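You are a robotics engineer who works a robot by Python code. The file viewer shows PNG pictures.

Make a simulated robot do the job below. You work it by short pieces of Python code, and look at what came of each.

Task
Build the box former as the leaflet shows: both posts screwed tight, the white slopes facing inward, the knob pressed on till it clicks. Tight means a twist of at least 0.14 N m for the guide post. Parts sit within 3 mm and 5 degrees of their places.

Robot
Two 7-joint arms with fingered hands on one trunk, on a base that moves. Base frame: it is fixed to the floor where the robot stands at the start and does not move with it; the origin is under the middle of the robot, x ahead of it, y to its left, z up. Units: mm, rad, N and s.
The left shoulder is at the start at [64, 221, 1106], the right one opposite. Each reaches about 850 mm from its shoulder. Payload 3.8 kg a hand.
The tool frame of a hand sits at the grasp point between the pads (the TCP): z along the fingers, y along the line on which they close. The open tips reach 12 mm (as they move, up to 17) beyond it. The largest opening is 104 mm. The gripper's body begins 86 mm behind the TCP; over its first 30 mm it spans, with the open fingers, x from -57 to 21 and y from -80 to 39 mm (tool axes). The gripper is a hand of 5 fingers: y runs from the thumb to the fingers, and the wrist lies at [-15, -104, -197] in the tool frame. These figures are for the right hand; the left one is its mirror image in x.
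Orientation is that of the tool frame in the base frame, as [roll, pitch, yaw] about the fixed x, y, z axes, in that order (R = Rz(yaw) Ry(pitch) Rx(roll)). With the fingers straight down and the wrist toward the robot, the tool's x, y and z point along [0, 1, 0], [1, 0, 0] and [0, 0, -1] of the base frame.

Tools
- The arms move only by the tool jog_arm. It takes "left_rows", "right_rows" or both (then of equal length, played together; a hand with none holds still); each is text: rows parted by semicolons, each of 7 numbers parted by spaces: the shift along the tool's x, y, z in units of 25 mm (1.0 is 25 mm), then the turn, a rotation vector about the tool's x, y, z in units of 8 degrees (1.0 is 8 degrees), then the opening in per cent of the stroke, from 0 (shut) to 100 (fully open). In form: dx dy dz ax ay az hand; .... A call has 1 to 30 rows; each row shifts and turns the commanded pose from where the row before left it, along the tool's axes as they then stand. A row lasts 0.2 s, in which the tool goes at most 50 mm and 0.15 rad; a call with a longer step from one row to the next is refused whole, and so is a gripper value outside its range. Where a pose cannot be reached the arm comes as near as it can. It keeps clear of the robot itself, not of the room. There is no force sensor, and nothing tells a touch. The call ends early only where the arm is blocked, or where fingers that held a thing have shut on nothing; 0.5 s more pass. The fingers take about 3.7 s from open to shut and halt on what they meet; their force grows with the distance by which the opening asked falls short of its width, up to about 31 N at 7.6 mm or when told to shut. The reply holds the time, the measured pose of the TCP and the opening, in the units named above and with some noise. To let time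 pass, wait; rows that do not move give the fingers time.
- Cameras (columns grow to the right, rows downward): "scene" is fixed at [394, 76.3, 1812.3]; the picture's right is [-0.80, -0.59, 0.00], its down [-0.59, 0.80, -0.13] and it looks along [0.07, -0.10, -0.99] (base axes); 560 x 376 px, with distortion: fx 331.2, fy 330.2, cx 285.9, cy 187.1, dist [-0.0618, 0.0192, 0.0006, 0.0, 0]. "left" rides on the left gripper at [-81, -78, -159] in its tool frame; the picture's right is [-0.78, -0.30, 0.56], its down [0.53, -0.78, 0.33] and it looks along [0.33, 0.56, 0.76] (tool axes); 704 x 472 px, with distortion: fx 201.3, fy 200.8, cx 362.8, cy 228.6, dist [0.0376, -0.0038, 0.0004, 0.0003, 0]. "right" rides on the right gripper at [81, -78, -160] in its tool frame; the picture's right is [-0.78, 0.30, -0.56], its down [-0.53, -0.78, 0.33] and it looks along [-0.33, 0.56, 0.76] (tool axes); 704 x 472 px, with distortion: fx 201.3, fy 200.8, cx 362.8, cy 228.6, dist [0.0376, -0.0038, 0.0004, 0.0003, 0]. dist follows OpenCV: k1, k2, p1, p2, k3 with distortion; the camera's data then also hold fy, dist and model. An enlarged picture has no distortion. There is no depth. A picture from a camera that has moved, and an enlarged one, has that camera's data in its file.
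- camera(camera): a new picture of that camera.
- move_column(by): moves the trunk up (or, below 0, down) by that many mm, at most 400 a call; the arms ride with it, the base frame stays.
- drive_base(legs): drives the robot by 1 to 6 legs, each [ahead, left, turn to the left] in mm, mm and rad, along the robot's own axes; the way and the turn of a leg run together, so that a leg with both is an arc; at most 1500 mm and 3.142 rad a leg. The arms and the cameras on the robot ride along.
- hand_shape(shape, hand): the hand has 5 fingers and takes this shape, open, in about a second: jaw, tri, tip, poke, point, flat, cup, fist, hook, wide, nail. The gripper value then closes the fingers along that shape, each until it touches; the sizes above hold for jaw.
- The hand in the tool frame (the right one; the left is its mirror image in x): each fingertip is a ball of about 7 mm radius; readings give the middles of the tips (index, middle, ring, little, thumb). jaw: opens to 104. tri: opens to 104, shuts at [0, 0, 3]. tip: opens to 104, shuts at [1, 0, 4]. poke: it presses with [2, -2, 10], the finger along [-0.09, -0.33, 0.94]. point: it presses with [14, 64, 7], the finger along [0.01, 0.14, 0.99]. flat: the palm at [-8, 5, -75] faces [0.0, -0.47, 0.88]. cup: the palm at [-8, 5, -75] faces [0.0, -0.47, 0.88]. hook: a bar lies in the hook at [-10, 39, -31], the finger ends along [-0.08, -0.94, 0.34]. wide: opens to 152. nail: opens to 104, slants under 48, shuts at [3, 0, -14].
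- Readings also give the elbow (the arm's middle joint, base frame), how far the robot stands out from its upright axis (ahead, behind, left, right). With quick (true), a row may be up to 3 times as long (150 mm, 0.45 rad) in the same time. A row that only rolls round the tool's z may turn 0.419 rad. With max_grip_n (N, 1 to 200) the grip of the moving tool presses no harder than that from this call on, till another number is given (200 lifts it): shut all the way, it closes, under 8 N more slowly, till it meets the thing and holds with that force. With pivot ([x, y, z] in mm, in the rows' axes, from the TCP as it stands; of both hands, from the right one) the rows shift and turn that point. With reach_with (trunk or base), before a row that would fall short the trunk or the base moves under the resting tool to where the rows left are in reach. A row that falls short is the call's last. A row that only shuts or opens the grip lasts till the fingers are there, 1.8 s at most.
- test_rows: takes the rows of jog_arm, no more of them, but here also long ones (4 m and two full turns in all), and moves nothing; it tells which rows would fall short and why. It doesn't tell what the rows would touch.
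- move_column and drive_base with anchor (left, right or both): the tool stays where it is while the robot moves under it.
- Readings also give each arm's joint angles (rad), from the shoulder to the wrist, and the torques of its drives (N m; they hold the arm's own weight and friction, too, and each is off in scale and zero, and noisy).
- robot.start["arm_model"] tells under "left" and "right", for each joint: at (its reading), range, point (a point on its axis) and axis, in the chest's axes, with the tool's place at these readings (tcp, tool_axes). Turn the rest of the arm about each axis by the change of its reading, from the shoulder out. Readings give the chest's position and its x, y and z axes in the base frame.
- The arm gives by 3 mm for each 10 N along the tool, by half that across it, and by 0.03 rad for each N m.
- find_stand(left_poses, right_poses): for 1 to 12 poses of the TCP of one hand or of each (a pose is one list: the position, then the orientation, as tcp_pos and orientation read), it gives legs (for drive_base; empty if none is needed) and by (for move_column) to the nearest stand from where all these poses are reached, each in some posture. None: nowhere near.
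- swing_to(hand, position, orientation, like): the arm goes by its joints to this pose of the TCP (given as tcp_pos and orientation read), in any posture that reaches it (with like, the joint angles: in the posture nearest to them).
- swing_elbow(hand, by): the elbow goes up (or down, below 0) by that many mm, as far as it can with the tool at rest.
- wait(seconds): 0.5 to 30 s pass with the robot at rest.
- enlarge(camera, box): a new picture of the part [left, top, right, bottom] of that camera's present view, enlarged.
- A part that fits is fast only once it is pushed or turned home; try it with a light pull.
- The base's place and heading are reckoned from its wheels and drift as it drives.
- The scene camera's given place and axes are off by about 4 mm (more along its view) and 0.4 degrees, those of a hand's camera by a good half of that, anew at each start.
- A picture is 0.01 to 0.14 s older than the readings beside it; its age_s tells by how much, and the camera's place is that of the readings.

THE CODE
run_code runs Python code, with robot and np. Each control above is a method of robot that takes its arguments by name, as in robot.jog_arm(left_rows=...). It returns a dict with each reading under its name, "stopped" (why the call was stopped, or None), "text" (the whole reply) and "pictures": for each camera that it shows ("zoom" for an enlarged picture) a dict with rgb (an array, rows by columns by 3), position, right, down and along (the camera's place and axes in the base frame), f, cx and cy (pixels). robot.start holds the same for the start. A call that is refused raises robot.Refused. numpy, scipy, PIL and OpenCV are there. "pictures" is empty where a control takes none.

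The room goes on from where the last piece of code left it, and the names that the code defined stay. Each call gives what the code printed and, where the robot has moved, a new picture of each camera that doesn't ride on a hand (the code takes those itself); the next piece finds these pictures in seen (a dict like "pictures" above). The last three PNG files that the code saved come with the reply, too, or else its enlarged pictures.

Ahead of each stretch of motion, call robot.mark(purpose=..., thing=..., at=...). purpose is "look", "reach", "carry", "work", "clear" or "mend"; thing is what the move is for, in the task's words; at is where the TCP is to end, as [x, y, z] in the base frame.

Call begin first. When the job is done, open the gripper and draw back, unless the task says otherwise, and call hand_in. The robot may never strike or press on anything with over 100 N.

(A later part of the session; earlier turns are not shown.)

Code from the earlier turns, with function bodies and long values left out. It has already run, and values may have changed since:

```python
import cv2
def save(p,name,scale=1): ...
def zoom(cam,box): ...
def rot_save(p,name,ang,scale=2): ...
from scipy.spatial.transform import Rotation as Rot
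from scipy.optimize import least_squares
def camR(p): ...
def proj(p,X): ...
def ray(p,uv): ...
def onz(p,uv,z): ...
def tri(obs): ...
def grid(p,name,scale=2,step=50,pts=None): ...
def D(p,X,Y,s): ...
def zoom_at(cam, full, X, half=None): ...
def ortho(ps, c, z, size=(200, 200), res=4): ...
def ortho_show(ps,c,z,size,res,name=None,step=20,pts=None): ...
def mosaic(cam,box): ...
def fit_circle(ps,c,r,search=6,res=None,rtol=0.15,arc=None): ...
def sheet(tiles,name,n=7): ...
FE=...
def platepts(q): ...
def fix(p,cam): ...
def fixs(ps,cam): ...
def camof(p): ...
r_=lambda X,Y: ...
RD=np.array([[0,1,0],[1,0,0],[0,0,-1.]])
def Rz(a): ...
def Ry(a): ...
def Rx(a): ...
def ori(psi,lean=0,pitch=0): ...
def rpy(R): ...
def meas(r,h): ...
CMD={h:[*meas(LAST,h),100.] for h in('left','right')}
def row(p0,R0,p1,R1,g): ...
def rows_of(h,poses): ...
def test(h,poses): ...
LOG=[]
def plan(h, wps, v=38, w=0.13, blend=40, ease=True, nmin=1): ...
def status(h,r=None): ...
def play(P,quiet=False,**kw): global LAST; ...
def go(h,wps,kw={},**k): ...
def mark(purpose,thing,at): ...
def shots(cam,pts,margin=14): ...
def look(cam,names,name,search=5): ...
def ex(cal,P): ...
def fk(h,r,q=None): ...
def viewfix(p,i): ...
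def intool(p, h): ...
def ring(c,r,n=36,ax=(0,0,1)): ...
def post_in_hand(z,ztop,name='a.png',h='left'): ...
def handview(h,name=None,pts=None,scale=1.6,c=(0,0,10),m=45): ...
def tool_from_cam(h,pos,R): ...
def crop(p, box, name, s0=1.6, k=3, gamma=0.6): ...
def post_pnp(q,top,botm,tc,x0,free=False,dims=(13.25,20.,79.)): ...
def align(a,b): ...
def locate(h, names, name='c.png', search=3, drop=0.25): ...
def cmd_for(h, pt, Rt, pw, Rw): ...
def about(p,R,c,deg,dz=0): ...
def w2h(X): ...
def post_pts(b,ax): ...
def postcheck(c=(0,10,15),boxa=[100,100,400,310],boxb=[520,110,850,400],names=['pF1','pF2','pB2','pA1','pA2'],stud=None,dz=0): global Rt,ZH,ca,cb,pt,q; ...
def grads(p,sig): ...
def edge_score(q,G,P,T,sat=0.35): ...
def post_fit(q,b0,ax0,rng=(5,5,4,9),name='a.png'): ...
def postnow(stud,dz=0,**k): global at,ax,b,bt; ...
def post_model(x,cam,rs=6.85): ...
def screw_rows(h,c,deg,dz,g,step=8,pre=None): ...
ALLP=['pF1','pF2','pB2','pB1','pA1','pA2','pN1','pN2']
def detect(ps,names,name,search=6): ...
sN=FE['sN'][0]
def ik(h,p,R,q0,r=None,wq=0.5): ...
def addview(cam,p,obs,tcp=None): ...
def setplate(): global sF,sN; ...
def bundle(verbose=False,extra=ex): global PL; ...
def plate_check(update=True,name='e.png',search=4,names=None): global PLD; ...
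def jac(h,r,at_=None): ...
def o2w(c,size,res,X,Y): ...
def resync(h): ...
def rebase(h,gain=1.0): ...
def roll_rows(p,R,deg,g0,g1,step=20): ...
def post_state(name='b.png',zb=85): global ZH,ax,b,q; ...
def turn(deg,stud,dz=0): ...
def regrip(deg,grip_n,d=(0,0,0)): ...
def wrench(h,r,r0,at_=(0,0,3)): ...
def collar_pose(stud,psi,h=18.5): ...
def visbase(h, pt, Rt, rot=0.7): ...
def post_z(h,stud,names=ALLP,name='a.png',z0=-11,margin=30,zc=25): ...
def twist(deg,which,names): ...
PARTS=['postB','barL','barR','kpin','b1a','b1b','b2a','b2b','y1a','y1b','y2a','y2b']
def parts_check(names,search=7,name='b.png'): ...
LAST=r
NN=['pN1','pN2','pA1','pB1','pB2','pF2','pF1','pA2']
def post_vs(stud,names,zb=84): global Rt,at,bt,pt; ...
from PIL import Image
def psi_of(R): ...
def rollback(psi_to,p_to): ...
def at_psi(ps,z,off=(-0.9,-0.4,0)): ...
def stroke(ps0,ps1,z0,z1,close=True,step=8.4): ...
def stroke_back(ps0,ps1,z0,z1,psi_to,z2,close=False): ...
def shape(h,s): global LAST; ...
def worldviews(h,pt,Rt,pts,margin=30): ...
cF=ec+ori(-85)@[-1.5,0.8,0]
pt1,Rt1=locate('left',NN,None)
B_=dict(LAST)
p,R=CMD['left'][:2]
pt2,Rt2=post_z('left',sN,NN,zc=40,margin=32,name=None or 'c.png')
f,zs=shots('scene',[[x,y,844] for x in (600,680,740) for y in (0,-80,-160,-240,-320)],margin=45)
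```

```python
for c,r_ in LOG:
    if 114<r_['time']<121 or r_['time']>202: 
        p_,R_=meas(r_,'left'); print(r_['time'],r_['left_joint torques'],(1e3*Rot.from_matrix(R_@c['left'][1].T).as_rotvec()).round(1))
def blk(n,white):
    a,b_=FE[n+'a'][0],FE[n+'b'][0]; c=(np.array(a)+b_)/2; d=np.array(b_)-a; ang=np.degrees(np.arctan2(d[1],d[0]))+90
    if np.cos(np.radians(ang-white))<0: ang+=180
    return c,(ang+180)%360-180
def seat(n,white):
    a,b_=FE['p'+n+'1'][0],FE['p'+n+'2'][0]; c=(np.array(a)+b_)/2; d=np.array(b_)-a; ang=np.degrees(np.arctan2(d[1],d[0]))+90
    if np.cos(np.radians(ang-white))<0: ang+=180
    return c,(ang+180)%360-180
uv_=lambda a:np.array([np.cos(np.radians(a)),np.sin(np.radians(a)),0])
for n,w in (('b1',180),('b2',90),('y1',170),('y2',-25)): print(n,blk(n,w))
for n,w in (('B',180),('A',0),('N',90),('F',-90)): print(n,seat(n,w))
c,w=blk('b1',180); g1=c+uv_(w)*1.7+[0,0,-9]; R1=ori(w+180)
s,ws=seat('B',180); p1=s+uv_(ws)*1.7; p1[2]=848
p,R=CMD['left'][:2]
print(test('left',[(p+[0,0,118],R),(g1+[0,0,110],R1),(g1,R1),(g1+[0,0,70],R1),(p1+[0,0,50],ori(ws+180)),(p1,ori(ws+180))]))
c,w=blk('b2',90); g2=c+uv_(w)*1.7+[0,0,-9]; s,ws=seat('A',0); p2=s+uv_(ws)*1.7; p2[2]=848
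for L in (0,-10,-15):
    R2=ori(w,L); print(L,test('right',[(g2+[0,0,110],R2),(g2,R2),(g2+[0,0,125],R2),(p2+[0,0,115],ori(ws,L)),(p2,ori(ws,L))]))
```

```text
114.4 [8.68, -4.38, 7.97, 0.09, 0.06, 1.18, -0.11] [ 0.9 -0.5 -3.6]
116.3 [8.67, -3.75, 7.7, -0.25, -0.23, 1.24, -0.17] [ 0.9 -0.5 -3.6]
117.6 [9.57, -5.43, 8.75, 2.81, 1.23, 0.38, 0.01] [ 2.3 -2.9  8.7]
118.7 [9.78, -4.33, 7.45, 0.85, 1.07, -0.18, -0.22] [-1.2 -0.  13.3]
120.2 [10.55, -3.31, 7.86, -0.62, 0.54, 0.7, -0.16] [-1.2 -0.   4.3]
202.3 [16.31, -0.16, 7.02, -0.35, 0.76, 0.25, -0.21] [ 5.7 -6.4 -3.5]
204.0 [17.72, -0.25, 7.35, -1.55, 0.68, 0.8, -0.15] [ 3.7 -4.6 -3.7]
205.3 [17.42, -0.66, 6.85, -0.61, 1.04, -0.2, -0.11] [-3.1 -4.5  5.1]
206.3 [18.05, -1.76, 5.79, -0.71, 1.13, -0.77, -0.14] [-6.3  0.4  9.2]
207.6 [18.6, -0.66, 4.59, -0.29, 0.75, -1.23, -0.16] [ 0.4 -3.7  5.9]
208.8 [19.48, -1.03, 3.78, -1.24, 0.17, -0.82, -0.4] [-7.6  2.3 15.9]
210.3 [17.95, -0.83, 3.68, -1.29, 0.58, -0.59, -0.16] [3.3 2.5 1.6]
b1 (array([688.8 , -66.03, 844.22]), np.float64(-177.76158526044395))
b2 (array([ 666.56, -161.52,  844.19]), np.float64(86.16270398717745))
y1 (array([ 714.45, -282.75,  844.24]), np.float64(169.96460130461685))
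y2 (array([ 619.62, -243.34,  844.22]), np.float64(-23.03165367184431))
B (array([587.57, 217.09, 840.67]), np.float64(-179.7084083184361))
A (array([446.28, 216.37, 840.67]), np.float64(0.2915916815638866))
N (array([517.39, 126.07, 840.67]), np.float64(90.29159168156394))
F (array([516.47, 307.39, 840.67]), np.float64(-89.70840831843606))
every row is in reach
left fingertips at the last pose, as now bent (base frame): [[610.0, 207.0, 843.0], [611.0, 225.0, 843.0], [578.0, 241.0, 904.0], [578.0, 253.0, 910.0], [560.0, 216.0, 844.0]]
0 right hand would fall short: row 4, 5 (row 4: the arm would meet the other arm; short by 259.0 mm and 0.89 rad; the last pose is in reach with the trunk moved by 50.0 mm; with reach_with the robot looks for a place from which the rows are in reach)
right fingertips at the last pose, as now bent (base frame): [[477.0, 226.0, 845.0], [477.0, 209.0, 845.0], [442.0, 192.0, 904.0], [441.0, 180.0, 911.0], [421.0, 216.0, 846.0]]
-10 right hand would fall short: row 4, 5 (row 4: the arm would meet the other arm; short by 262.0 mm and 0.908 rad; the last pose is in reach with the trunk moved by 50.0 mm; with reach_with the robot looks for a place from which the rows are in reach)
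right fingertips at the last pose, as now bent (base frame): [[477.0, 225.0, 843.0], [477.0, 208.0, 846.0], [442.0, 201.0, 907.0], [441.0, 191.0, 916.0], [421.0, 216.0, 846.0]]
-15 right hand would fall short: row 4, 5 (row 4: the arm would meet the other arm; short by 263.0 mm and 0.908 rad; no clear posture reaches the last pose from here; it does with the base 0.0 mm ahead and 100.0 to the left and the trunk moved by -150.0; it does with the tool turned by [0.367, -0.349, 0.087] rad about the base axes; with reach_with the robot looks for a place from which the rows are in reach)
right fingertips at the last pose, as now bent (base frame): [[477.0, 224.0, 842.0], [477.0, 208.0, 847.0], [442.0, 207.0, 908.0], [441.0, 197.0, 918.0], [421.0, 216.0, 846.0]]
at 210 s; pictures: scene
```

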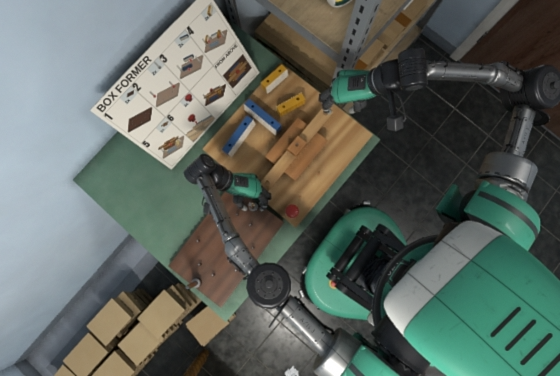

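```python
p,R=CMD['left'][:2]
P=plan('left',[(p+[0,0,125],R,36),(g1+[0,0,75],R1,43),(g1,R1,43)],v=34,w=0.14,blend=22)
print(len(P),test('left',P[:30])[:40]); print([(q[0].round(0).tolist(),round(psi_of(q[1]))) for q in P[:9]])
mark('reach','blue block',g1); r=play({'left':P})
plate_check(name='e.png')
pt,Rt=locate('left',['b1a','b1b','b2a','b2b','y1a','y2a','barL'],'d.png'); print('want',g1)
ZH=handview('left','b.png',c=(0,0,10),m=75)
```

```text
26 every row is in reach
left fingertips at
[([518.0, 79.0, 849.0], -136), ([518.0, 79.0, 872.0], -136), ([518.0, 79.0, 905.0], -136), ([518.0, 79.0, 938.0], -136), ([521.0, 77.0, 961.0], -134), ([529.0, 69.0, 960.0], -126), ([539.0, 61.0, 957.0], -119), ([548.0, 53.0, 954.0], -111), ([558.0, 45.0, 951.0], -103)]
left t 216.0 stop None pos [689.1 -67.2 833.4] err [ 2.   -1.11 -1.82] rot err mrad [ 3.1  -2.47  1.13] w 44.0
   q [1.782, -0.087, -1.918, 0.812, 1.225, -0.99, 1.154] tau [18.65, -0.67, 4.8, -2.71, -0.84, 0.76, -0.13] elbow [352.8, 168.4, 1100.8] chest [25.5, -0.4, 1112.1]
   tips [[-9.6, 29.1, 3.9], [8.1, 28.6, 4.3], [25.4, -7.3, -56.1], [36.8, -7.4, -62.3], [-0.4, -29.2, 2.1]]
plate moved [-0.01  0.01] deg -0.01 ['pF1', 'pF2', 'pB2', 'pB1', 'pA1', 'pA2', 'pN2'] max res 0.13
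used ['b1b', 'b2a', 'b2b', 'y1a', 'y2a'] res [0.08 0.05 0.03 0.03 0.04] shift vs reading [ 1.3   0.25 -0.   -0.08 -0.55 -0.12]
visual tcp [689.16 -66.33 833.15] vs cmd [ 2.06 -0.24 -2.07] [ 1.85 -3.1   0.37]
want [687.1  -66.09 835.22]
at 216 s; pictures: scene, e.png, d.png, b.png
```

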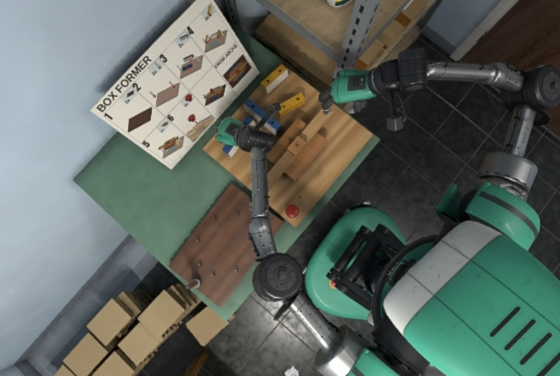

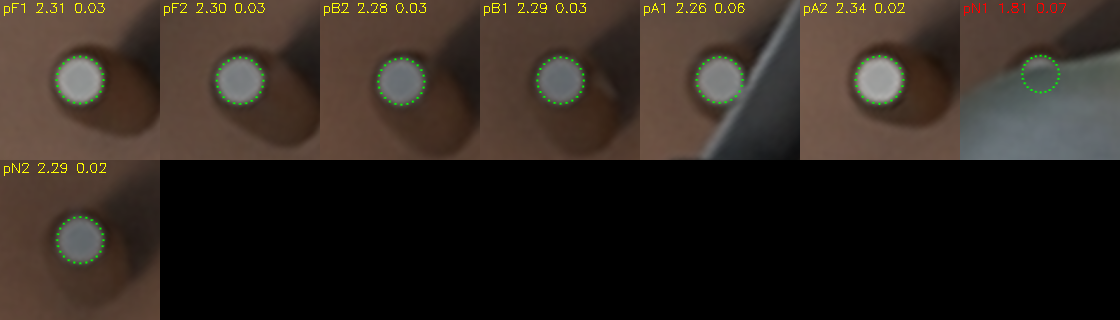

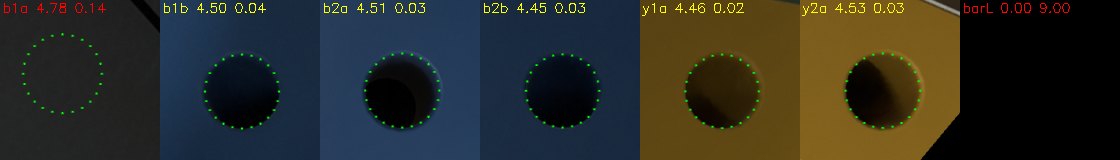

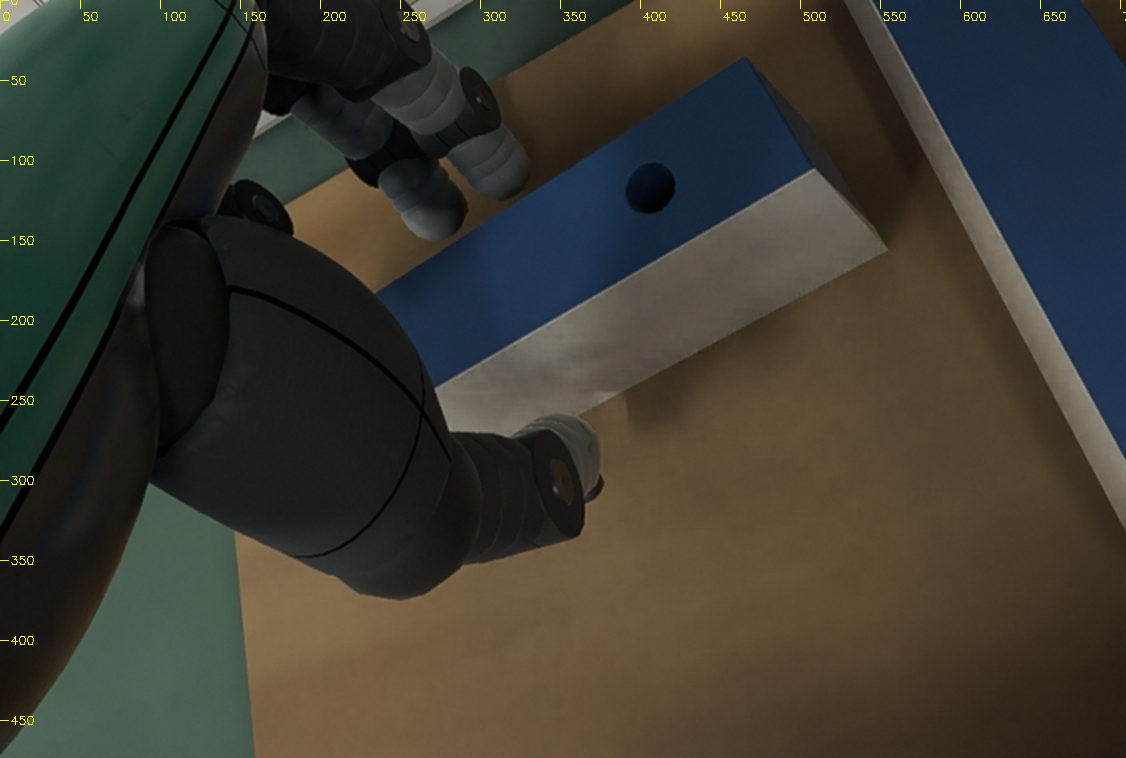

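```python
from scipy.ndimage import map_coordinates, gaussian_filter
def seg(a,b,step=2.5,trim=1.5):
    a=np.array(a,float);b=np.array(b,float);L=np.linalg.norm(b-a); return a,b,max(3,int(L/step))
def block_edges(D,cam,hs,Ns=None):
    L,wb,wt,wo,H=D; l=L/2
    V={'bt':(-wb,0),'wt':(wt,0),'wo':(wo,-H),'bo':(-wb,-H)}
    vis={'top':cam[2]>0,'back':cam[0]<-wb,'white':(cam[0]-wt)*H+cam[2]*(wo-wt)>0,1:cam[1]>l,-1:cam[1]<-l,'bot':False}
    if Ns is not None: vis=Ns
    P=[];T=[]
    def add(a,b,n):
        a=np.array(a,float);b=np.array(b,float); t=(np.arange(n)+1)/(n+1); P.append(a+t[:,None]*(b-a)); T.append(np.tile((b-a)/np.linalg.norm(b-a),(n,1)))
    for k,f in (('bt',('top','back')),('wt',('top','white')),('wo',('white',)),('bo',('back',))):
        if any(vis[x] for x in f): add((V[k][0],-l,V[k][1]),(V[k][0],l,V[k][1]),44)
    for s in (1,-1):
        for a,b_,f in (('bt','wt','top'),('wt','wo','white'),('bt','bo','back'),('bo','wo','bot')):
            if vis[s] or vis[f]: add((V[a][0],s*l,V[a][1]),(V[b_][0],s*l,V[b_][1]),10)
        th=np.arange(20)*np.pi/10
        P.append(np.c_[4.45*np.cos(th),s*hs+4.45*np.sin(th),0*th]); T.append(np.c_[-np.sin(th),np.cos(th),0*th])
    return np.vstack(P),np.vstack(T),vis
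def edge_find(q,P,T,k,mask=None):
    if '_s' not in q: q['_s']=gaussian_filter(np.sqrt(q['rgb'].astype(float)+4),(0.9,0.9,0))
    u=proj(q,P); t=proj(q,P+0.5*T)-u; t/=np.linalg.norm(t,axis=1)[:,None]+1e-9; n=np.c_[-t[:,1],t[:,0]]
    s=np.arange(-k-1,k+1.01,0.5); prof=0
    for o in (-1.5,0,1.5):
        X=u[:,None]+s[None,:,None]*n[:,None]+o*t[:,None]
        prof=prof+np.stack([map_coordinates(q['_s'][...,c],[X[...,1],X[...,0]],order=1,mode='nearest') for c in range(3)],-1)/3
    g=np.linalg.norm(prof[:,2:]-prof[:,:-2],axis=2); s=s[1:-1]
    i=(g*np.exp(-0.5*(s/(k*0.9))**2)).argmax(1); ii=np.clip(i,1,len(s)-2); a=np.arange(len(i))
    g0,g1_,g2_=g[a,ii-1],g[a,ii],g[a,ii+1]; d=s[ii]+0.5*np.clip(0.5*(g0-g2_)/(g0-2*g1_+g2_-1e-9),-1,1)
    h,w=q['rgb'].shape[:2]; ok=(i==ii)&(g1_>0.09)&(u[:,0]>3)&(u[:,0]<w-4)&(u[:,1]>3)&(u[:,1]<h-6)
    if mask is not None: ok&=mask(q,P)
    return u+d[:,None]*n,n,ok
def fit_edges(qs,model,x0,sig,ks=(8,4,2.5,2.5),mask=None,name=None,show=0):
    # model(x,q,st)->(P,T,st) in the pictures' frame
    x=np.array(x0,float); sig=np.array(sig,float); sts=[model(x,q,None)[2] for q in qs]
    for k in ks:
        obs=[edge_find(q,*model(x,q,st)[:2],k,mask) for q,st in zip(qs,sts)]
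        def f(y): return np.concatenate([((proj(q,model(y,q,st)[0])-e)*n).sum(1)[ok]/0.5 for q,st,(e,n,ok) in zip(qs,sts,obs)]+[(y-x0)/sig])
        s=least_squares(f,x,loss='cauchy',f_scale=max(1,k/2.5),x_scale=sig); x=s.x
    r=s.fun[:-len(x)]*0.5; sd=np.sqrt(np.diag(np.linalg.pinv(s.jac.T@s.jac)))
    print('edges',len(r),'inliers',(abs(r)<1).sum(),'rms px %.2f'%r[abs(r)<1].std(),'sd',sd.round(2))
    if name:
        q=qs[show]; im=cv2.resize(np.ascontiguousarray((255*(q['rgb']/255.)**0.75).astype(np.uint8)),None,fx=1.6,fy=1.6,interpolation=cv2.INTER_CUBIC); e,n,ok=obs[show]; u=proj(q,model(x,q,sts[show])[0]); rr=abs(((u-e)*n).sum(1))
        for a,o,r_ in zip(u,ok,rr): cv2.circle(im,tuple(int(v) for v in np.clip((a+.5)*1.6-.5,-9999,9999)*16),20,(0,255,0) if o and r_<1 else (255,0,0),-1,cv2.LINE_AA,4)
        Image.fromarray(im).save(name)
    return x
def handmask(h,pt,Rt):
    # capsules of thumb and fingers hide what lies behind them
    sx=-1 if h=='left' else 1; tp=np.array(LAST[h+'_fingertips'],float)
    C=[(tp[4],tp[4]+[0,-14,-26],11),(tp[4]+[0,-14,-26],[6*sx,-40,-70],17),([6*sx,-36,-70],[0,-35,-120],22),([-20*sx,0,-90],[-20*sx,-50,-140],40)]
    for i in (0,1): C+=[(tp[i],tp[i]+[0,14,-25],9.5),(tp[i]+[0,14,-25],[tp[i][0],30,-70],11)]
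    S=np.vstack([np.linspace(a,b_,8) for a,b_,_ in C])@Rt.T+pt; rad=np.repeat([c[2] for c in C],8)
    def m(q,P):
        d=P-q['position']; L=np.linalg.norm(d,axis=1); d=d/L[:,None]; W=S-q['position']; t=d@W.T
        return ~(((W**2).sum(1)[None]-t**2<rad**2)&(t<L[:,None]+12)).any(1)
    return m
c,w=blk('b1',180); Rb=Rz(w)
def inframe(z,h,pt,Rt):
    qq=intool(z,h); qw=dict(qq); M=Rt@RD.T; qw['position']=pt+M@qq['position']
    for k in('right','down','along'): qw[k]=M@qq[k]
    return qw
qh=inframe(ZH,'left',pt,Rt)
def mdl(x,q,st):
    P,T,st=block_edges(x[:5],Rb.T@(q['position']-c),40,st); return P@Rb.T+c,T@Rb.T,st
hm=handmask('left',pt,Rt)
qs=[qh]+[z for z in zs if (lambda u:((u>0)&(u<z['rgb'].shape[1::-1])).all(1).any())(proj(z,np.array([FE['b1a'][0],FE['b1b'][0],c])))]
DB=fit_edges(qs,mdl,[129,10.5,12.3,17.5,35.5],[3,2,2,4,4],mask=lambda q,P:hm(q,P) if q is qh else np.ones(len(P),bool),name='a.png'); print(len(qs),DB)
```

```text
edges 1455 inliers 1407 rms px 0.29 sd [0.04 0.02 0.02 0.08 0.29]
9 [130.05  11.94  11.74  17.49  35.1 ]
at 216 s; pictures: a.png
```

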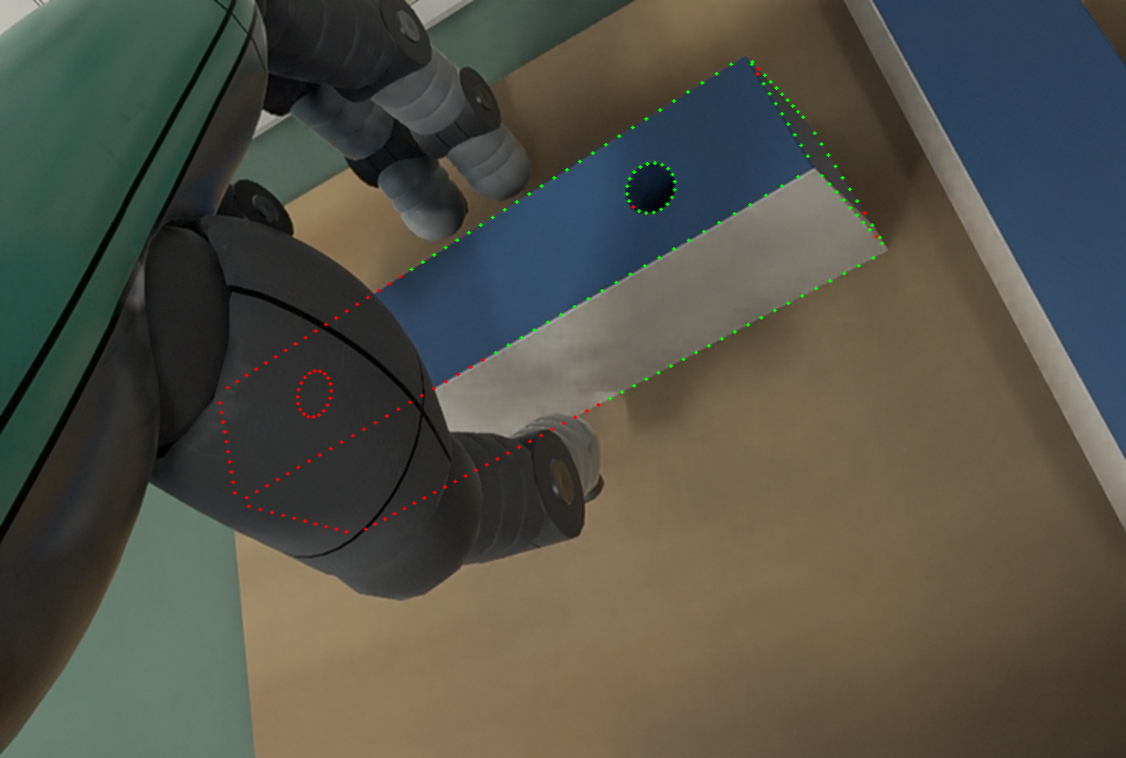

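```python
def pose6(x,c,R): return c+x[:3],Rot.from_rotvec(np.radians(x[3:6])).as_matrix()@R
def block_fit(qs,c0,R0,D,hs,mask=None,name='a.png',sig=(3,3,3,4,4,4),ks=(10,6,3,2.5),show=0):
    def mdl(x,q,st):
        c,R=pose6(x,c0,R0); P,T,st=block_edges(D,R.T@(q['position']-c),hs,st); return P@R.T+c,T@R.T,st
    return pose6(fit_edges(qs,mdl,np.zeros(6),sig,ks=ks,mask=mask,name=name,show=show),c0,R0)
HELD={}
def held_block(h,pt,Rt,D,hs,name='a.png',m=62,**k):
    # block pose from the hand camera; HELD keeps it in the tool frame
    sx=-1 if h=='left' else 1
    q=inframe(handview(h,None,c=k.pop('c',(22*sx,0,5)),m=m),h,pt,Rt); c0,R0=HELD[h]
    c,R=block_fit([q],pt+Rt@c0,Rt@R0,D,hs,handmask(h,pt,Rt),name,**k)
    HELD[h]=(Rt.T@(c-pt),Rt.T@R); print('in hand moved',HELD[h][0]-c0,np.degrees(Rot.from_matrix(HELD[h][1]@R0.T).as_rotvec()))
    print('block',c,'rpy',Rot.from_matrix(R).as_euler('xyz',degrees=True)); return c,R
HELD['left']=(Rt.T@(c-pt),Rt.T@Rb); cb,Rb_=held_block('left',pt,Rt,DB,40)
e=CMD['left'][0]+[-1.4,0.2,0.8]
mark('reach','blue block',e); r=play({'left':[(e,R1,36),(e,R1,0)]},max_grip_n=20)
pt,Rt=locate('left',['b2a','b2b','y1a','y2a','y1b'],'d.png'); HELD['left']=(Rt.T@(c-pt),Rt.T@Rb); cb,Rb_=held_block('left',pt,Rt,DB,40)
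print(robot.start['left_tcp_pos'],robot.start['right_tcp_pos'])
```

```text
edges 129 inliers 124 rms px 0.24 sd [0.09 0.04 0.18 0.09 0.07 0.06]
in hand moved [ 0.   -0.09 -0.07] [-0.08 -0.04  0.  ]
block [688.71 -66.03 844.29] rpy [   0.04    0.08 -177.76]
left t 217.8 stop None pos [687.1 -67.6 834. ] err [ 1.4  -1.71 -2.02] rot err mrad [ 2.1  -2.51  1.13] w 20.5
   q [1.787, -0.08, -1.92, 0.829, 1.222, -0.993, 1.164] tau [18.19, -0.67, 5.19, -3.16, -0.93, 0.61, -0.12] elbow [354.4, 170.4, 1101.4] chest [25.2, -0.4, 1112.2]
   tips [[-9.1, 17.6, 3.6], [8.2, 18.6, 3.2], [24.6, -7.0, -60.9], [35.9, -7.1, -65.8], [0.7, -18.4, 2.9]]
used ['b2a', 'b2b', 'y1a', 'y2a'] res [0.03 0.03 0.04 0.06] shift vs reading [-0.1   0.43 -0.4  -0.36 -0.68 -0.57]
visual tcp [686.9  -66.48 834.31] vs cmd [ 1.2  -0.59 -1.71] [ 2.69 -4.1   1.08]
edges 120 inliers 117 rms px 0.27 sd [0.1  0.04 0.21 0.09 0.08 0.07]
in hand moved [-0.18 -0.14 -0.47] [-0.51  0.04  0.39]
block [688.67 -66.21 844.69] rpy [  -0.04    0.51 -178.15]
[451.8, 79.2, 1078.1] [409.5, -283.0, 1050.0]
at 218 s; pictures: scene, d.png, a.png
```

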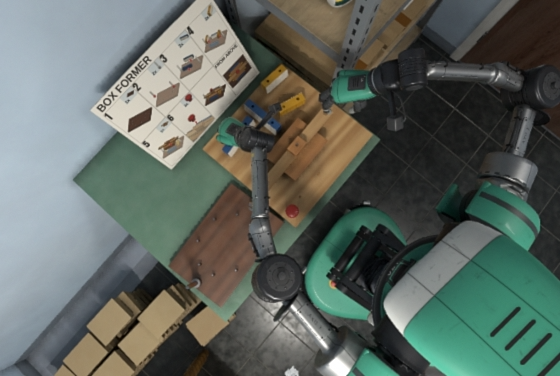

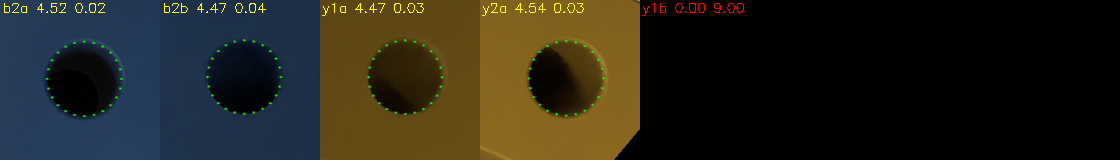

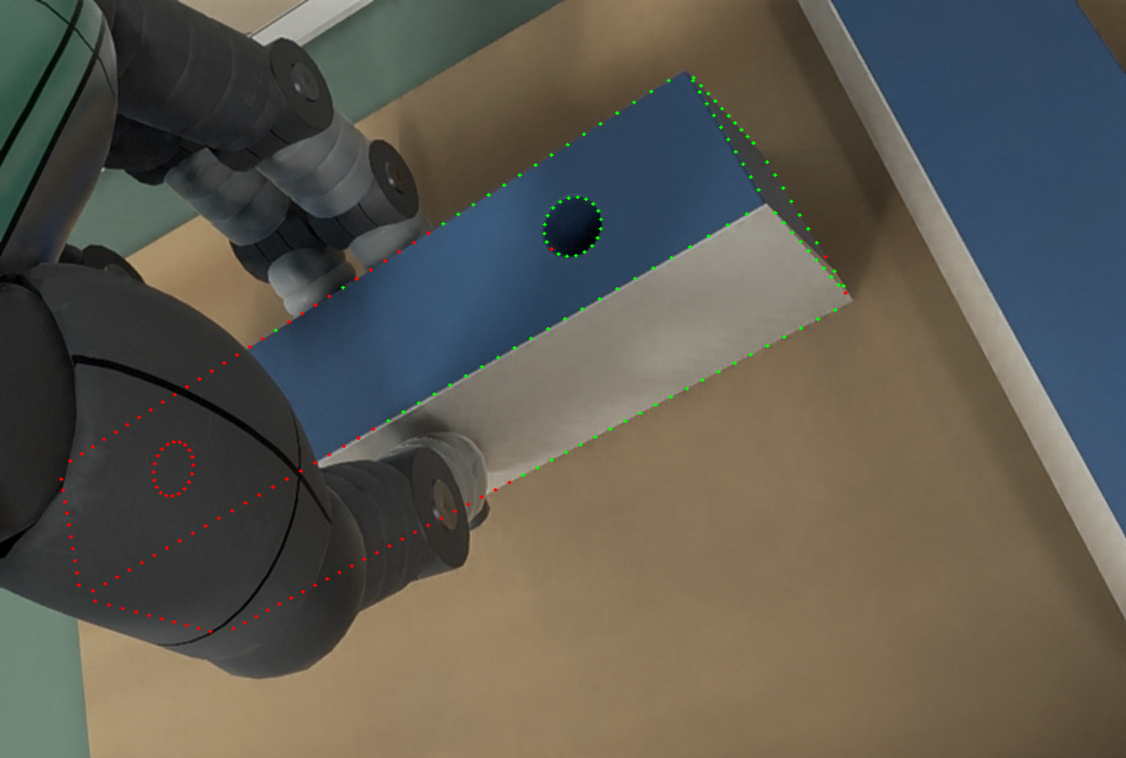

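```python
def tool_for(h,cw,Rw):
    c0,R0=HELD[h]; R=Rw@R0.T; return cw-R@c0,R
s,ws=seat('B',180); pw,Rw=tool_for('left',s+[0,0,35.1+10],Rz(ws))
p,R=CMD['left'][:2]
P=plan('left',[(p+[0,0,62],R,0),(pw+[0,0,14],Rw,0),(pw,Rw,0)],v=30,blend=22)
print(len(P),pw,test('left',P)[:40])
mark('carry','blue block',pw-[0,0,29.3]); r=play({'left':P})
plate_check(name='e.png')
pt,Rt=locate('left',ALLP,'d.png'); cb,Rb_=held_block('left',pt,Rt,DB,40)
def holes_vs(cb,Rb_,n,hs,H=35.1):
    for sg in (1,-1):
        b_=cb+Rb_@[0,sg*hs,-H]; k=min(('p'+n+'1','p'+n+'2'),key=lambda k:np.linalg.norm(FE[k][0]-b_)); print('hole mouth vs',k,b_-FE[k][0])
holes_vs(cb,Rb_,'B',40)
```

```text
15 [585.7  216.85 875.41] every row is in reach
left fingertips at
left t 221.3 stop None pos [588.  216.4 872.4] err [ 2.3  -0.45 -3.01] rot err mrad [2.11 1.94 0.52] w 20.5
   q [1.855, 1.005, -1.773, 1.854, 1.033, -1.056, 1.037] tau [13.41, -1.44, 8.33, -1.02, -1.03, 0.74, -0.03] elbow [243.0, 453.1, 1112.7] chest [24.8, -0.2, 1110.4]
   tips [[-9.1, 17.6, 3.6], [8.2, 18.6, 3.2], [25.5, -5.9, -65.0], [37.0, -5.7, -71.2], [0.7, -18.4, 2.9]]
plate moved [ 0.05 -0.  ] deg 0.00 ['pA1', 'pA2', 'pN1', 'pN2'] max res 0.10
used ['pF1', 'pF2', 'pA1', 'pN1', 'pN2'] res [0.04 0.03 0.01 0.02 0.01] shift vs reading [-0.25  1.6  -0.49  0.15  0.16  0.47]
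visual tcp [587.2  217.84 873.15] vs cmd [ 1.5   1.   -2.26] [ 3.01 -1.43  0.78]
edges 121 inliers 110 rms px 0.26 sd [0.1  0.05 0.22 0.1  0.08 0.06]
in hand moved [-0.03 -0.03  0.23] [-0.22  0.2   0.38]
block [589.03 218.02 883.29] rpy [ -0.38   0.29 179.94]
hole mouth vs pB1 [1.36 1.18 7.26]
hole mouth vs pB2 [1.83 1.17 7.78]
at 221 s; pictures: scene, e.png, d.png, a.png
```

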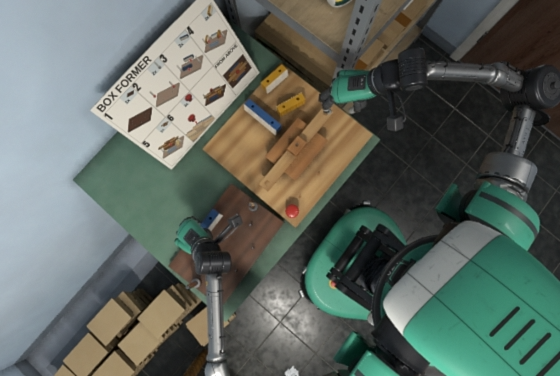

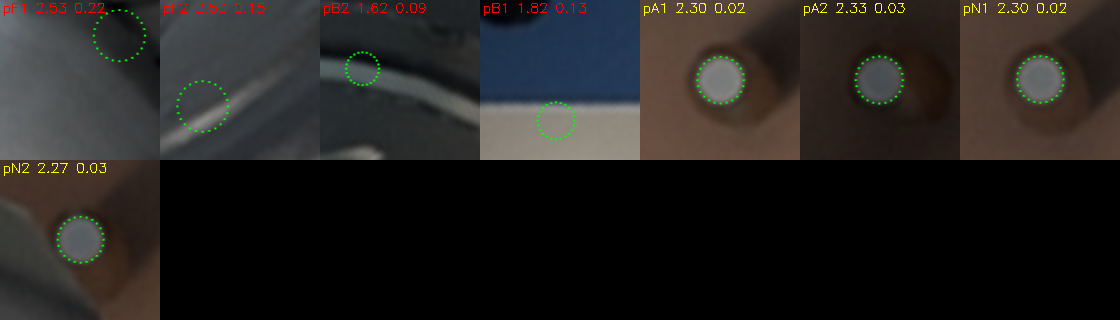

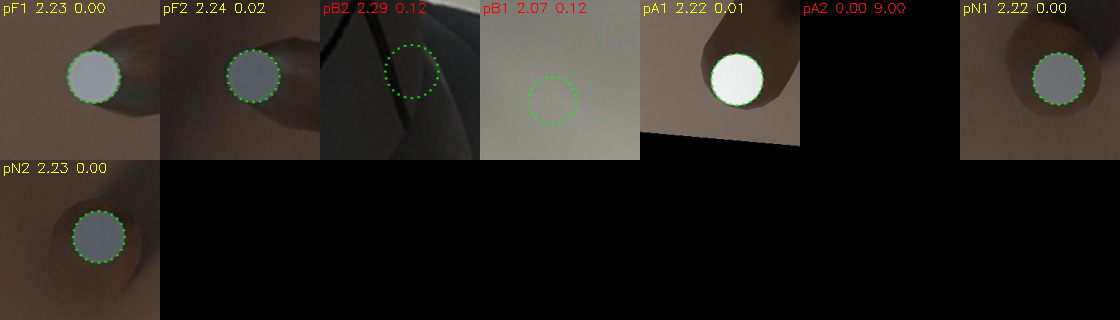

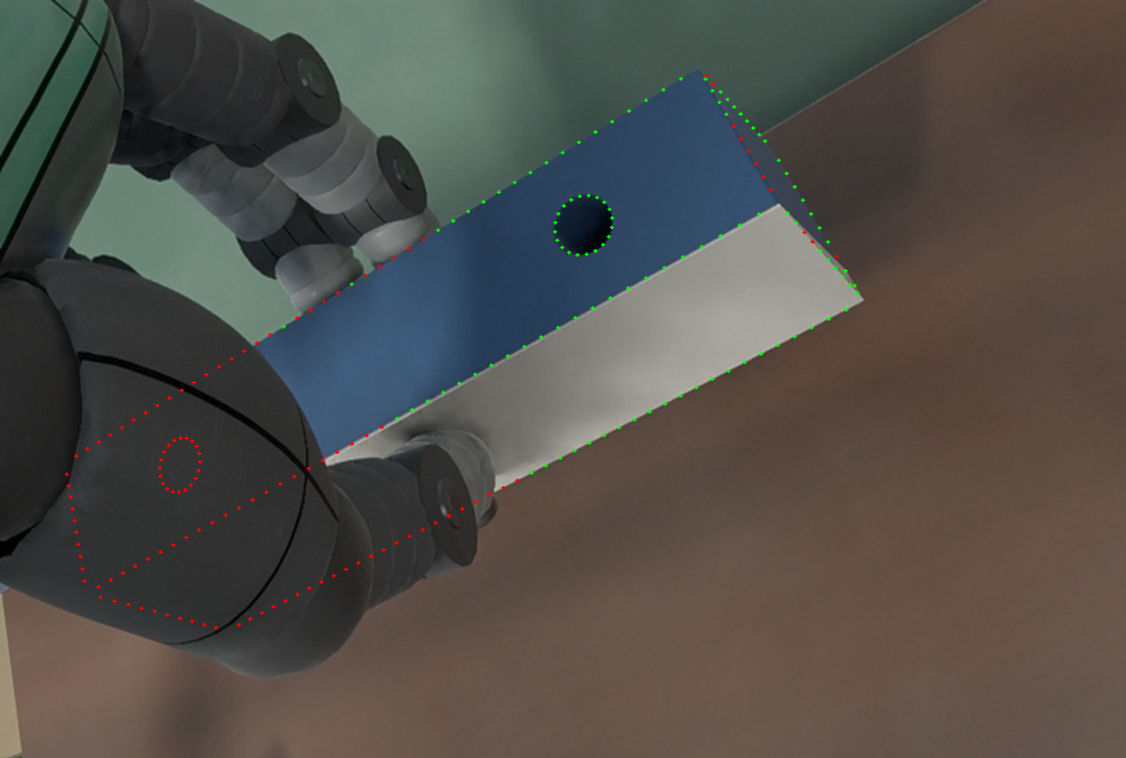

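```python
def lower_to(h,n,white,zs_,H=35.1,gain=1.0):
    s,ws=seat(n,white); P=[]
    for z in zs_:
        pw,Rw=tool_for(h,s+[0,0,H+z],Rz(ws)); P.append((*cmd_for(h,pt,Rt,pw,Rw),0))
    return P
A_=dict(LAST)
P=lower_to('left','B',180,[5,2.5,0,-3,-6]); r=play({'left':P})
plate_check(name='e.png'); pt,Rt=locate('left',['pF1','pF2','pA1','pN1','pN2'],'d.png'); cb,Rb_=held_block('left',pt,Rt,DB,40); holes_vs(cb,Rb_,'B',40); wrench('left',LAST,A_)
```

```text
left t 222.7 stop None pos [585.4 215.9 861.3] err [ 1.17  0.07 -0.6 ] rot err mrad [ 4.59  3.77 -4.4 ] w 20.5
   q [1.831, 1.004, -1.778, 1.852, 1.018, -1.04, 1.051] tau [13.23, -1.55, 8.09, -0.52, -0.96, 0.86, -0.11] elbow [247.8, 452.5, 1109.1] chest [24.8, -0.3, 1110.4]
   tips [[-9.1, 17.6, 3.6], [8.2, 18.6, 3.2], [25.5, -5.9, -65.0], [37.0, -5.7, -71.2], [0.7, -18.4, 2.9]]
plate moved [-0.01  0.01] deg 0.01 ['pA1', 'pA2', 'pN1', 'pN2'] max res 0.08
used ['pF1', 'pF2', 'pA1', 'pN1', 'pN2'] res [0.01 0.02 0.01 0.01 0.01] shift vs reading [-1.62  0.4  -1.05 -0.17  0.07 -0.96]
visual tcp [585.35 216.57 861.15] vs cmd [ 1.12  0.74 -0.75] [ 5.32  1.56 -4.44]
edges 121 inliers 113 rms px 0.23 sd [0.1  0.04 0.21 0.1  0.08 0.06]
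in hand moved [ 0.   -0.05 -0.02] [-0.12 -0.13 -0.27]
block [587.2  216.79 871.29] rpy [  -0.     -0.05 -179.75]
hole mouth vs pB1 [-0.45 -0.3  -4.48]
hole mouth vs pB2 [-0.4  -0.31 -4.47]
on hand, tool axes: F [-0.13  1.55 -0.42] M [ 0.3   0.11 -0.15] | 4-dof F [ 0.44  0.39 -0.33] Mz(world) 0.112 res [ 0.09  0.23 -0.09  0.12 -0.04  0.04  0.  ]
at 223 s; pictures: scene, e.png, d.png, a.png
```

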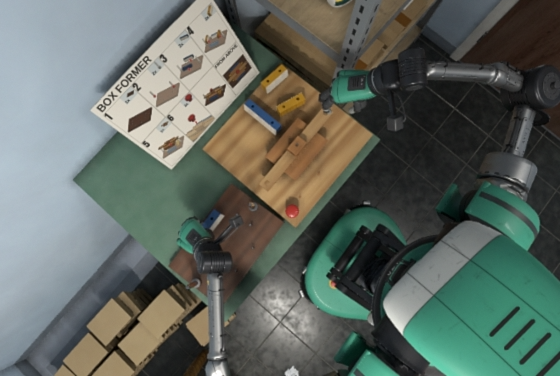

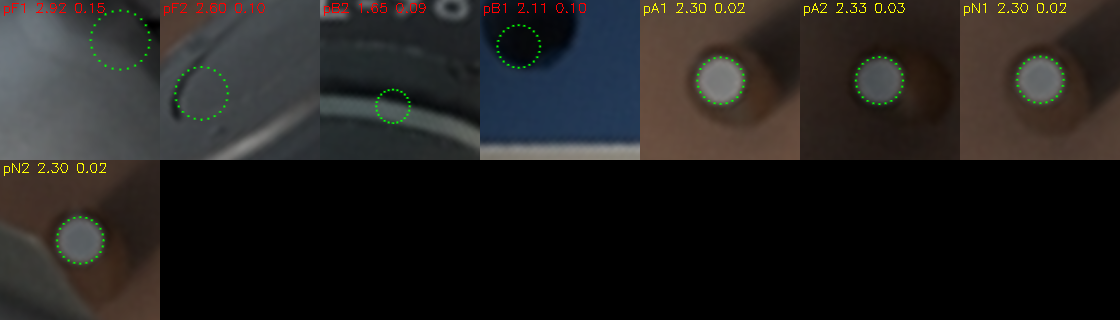

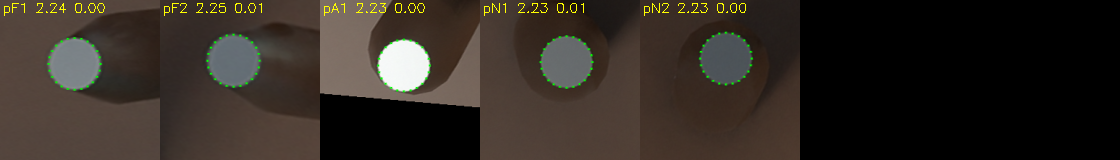

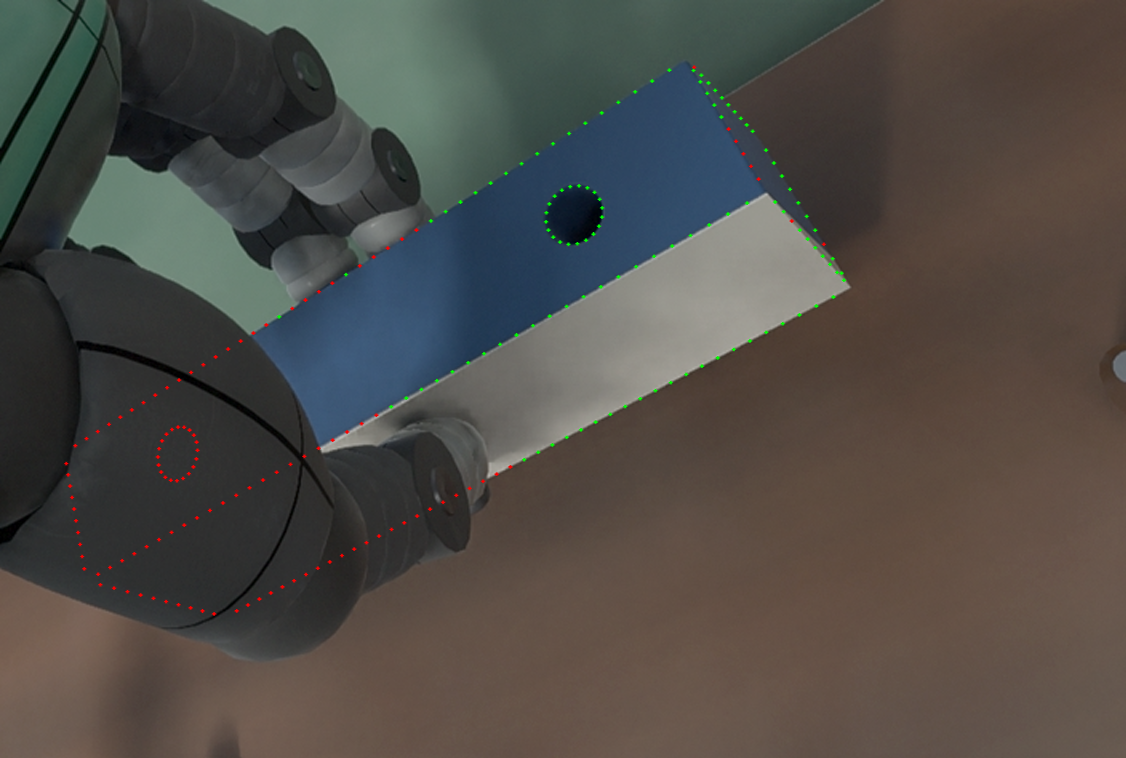

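```python
P=lower_to('left','B',180,[-8,-12,-16,-19,-21,-22.5]); r=play({'left':P})
plate_check(name='e.png'); pt,Rt=locate('left',['pF1','pF2','pA1','pN1','pN2'],'d.png'); cb,Rb_=held_block('left',pt,Rt,DB,40); holes_vs(cb,Rb_,'B',40); wrench('left',LAST,A_)
```

```text
left t 224.1 stop None pos [585.7 214.7 847.2] err [ 1.07 -1.44  3.33] rot err mrad [ 4.8  -3.31 -8.05] w 20.5
   q [1.822, 0.993, -1.813, 1.843, 0.986, -1.005, 1.079] tau [10.36, -1.96, 5.55, 0.76, 0.02, 0.29, -0.04] elbow [245.8, 448.8, 1110.6] chest [24.4, 0.5, 1112.6]
   tips [[-9.1, 17.6, 3.6], [10.1, 17.9, 4.2], [24.8, -3.5, -64.8], [37.0, -5.7, -71.2], [0.7, -18.4, 2.9]]
plate moved [ 0.01 -0.  ] deg -0.01 ['pA1', 'pA2', 'pN1', 'pN2'] max res 0.08
used ['pF1', 'pF2', 'pN1', 'pN2'] res [0.01 0.01 0.01 0.  ] shift vs reading [ 0.03  0.25 -0.66 -0.2  -0.11 -0.87]
visual tcp [585.35 215.9  846.79] vs cmd [ 0.72 -0.23  2.92] [ 5.38 -0.98 -6.65]
edges 120 inliers 112 rms px 0.28 sd [0.11 0.05 0.23 0.11 0.08 0.07]
in hand moved [ 0.69  0.05 -0.43] [ 0.13 -0.03 -0.24]
block [587.22 216.81 857.36] rpy [   0.03    0.01 -179.6 ]
hole mouth vs pB1 [ -0.3   -0.29 -18.39]
hole mouth vs pB2 [ -0.46  -0.3  -18.42]
on hand, tool axes: F [ 0.94  5.45 -4.1 ] M [0.21 0.01 0.06] | 4-dof F [ 1.1   4.74 -4.03] Mz(world) -0.051 res [ 0.27  0.04 -0.16  0.1  -0.05  0.01  0.  ]
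at 224 s; pictures: scene, e.png, d.png, a.png
```

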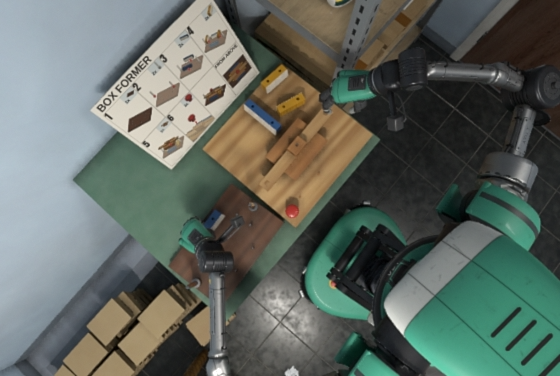

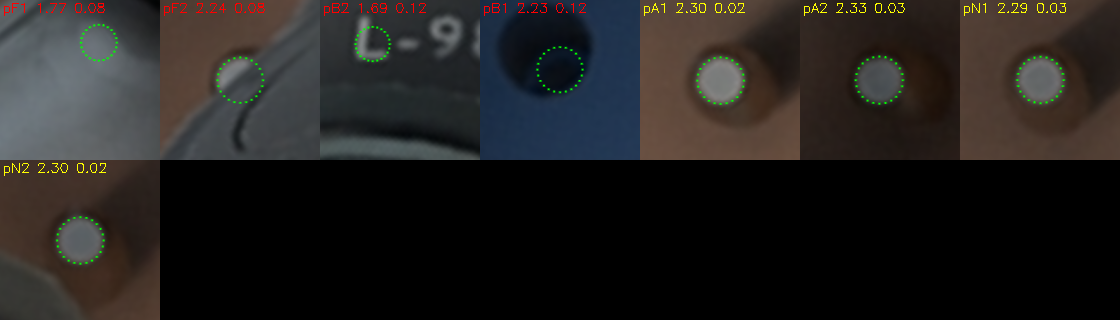

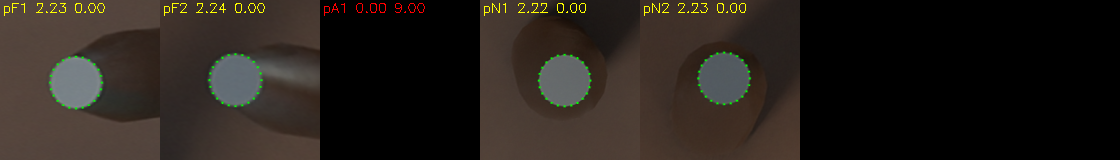

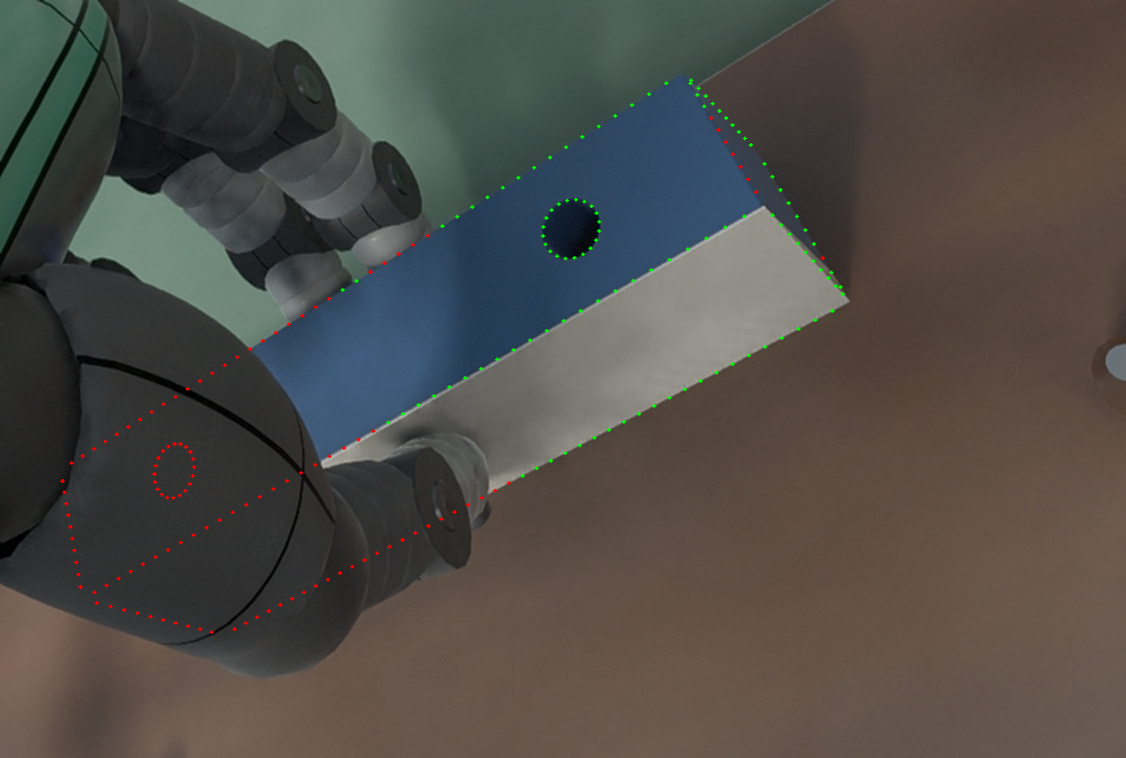

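```python
FE['B1a']=(cb+Rb_@[0,40,0],FE['b1a'][1]); FE['B1b']=(cb+Rb_@[0,-40,0],FE['b1a'][1])
Image.fromarray(robot.camera(camera='left')['pictures']['left']['rgb']).save('a.png')
def test2(P):
    n=max(len(v) for v in P.values()); P={h:[(q[0],q[1],q[2] if len(q)>2 else 50) for q in v+[v[-1]]*(n-len(v))] for h,v in P.items()}
    try: return robot.test_rows(**{h+'_rows':rows_of(h,v) for h,v in P.items()})['text'].split('\n')[0]
    except robot.Refused as e: return 'REFUSED '+str(e)
p,R=CMD['left'][:2]
c,w=blk('b2',90); g2=c+uv_(w)*1.0+[0,0,-9]; s,ws=seat('A',0); p2=s+uv_(ws)*1.0; p2[2]=848
cy2,wy2=blk('y2',-25); sNn,wN=seat('N',90); cy1,wy1=blk('y1',170); sFf,wF=seat('F',-90)
up=lambda z:np.array([0,0,z])
for park in ((430,470,1000),(430,520,1000),(400,560,1000)):
  Lp=[(p+up(100),R),(np.array(park,float),R)]
  for L in (0,-10):
    R2=ori(w,L); print(park,L,test2({'left':Lp,'right':[(g2+up(90),R2),(g2,R2),(g2+up(125),R2),(p2+up(115),ori(ws,L)),(p2,ori(ws,L))]}))
  Ry2=ori(wy2,-25); Ry1=ori(wy1+90-360,22)
  print('  y2',test2({'left':Lp,'right':[(cy2+up(90),Ry2),(cy2-up(9),Ry2),(cy2+up(120),Ry2),(sNn+up(120),ori(wN,-25)),(sNn+up(8),ori(wN,-25))]}))
  print('  y1',test2({'left':Lp,'right':[(cy1+up(90),Ry1),(cy1-up(9),Ry1),(cy1+up(120),Ry1),(sFf+up(120),ori(wF+90,22)),(sFf+up(8),ori(wF+90,22))]}))
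```

```text
(430, 470, 1000) 0 every row is in reach
(430, 470, 1000) -10 every row is in reach
  y2 every row is in reach
  y1 every row is in reach
(430, 520, 1000) 0 every row is in reach
(430, 520, 1000) -10 every row is in reach
  y2 every row is in reach
  y1 every row is in reach
(400, 560, 1000) 0 every row is in reach
(400, 560, 1000) -10 every row is in reach
  y2 every row is in reach
  y1 every row is in reach
at 224 s; pictures: scene, a.png
```

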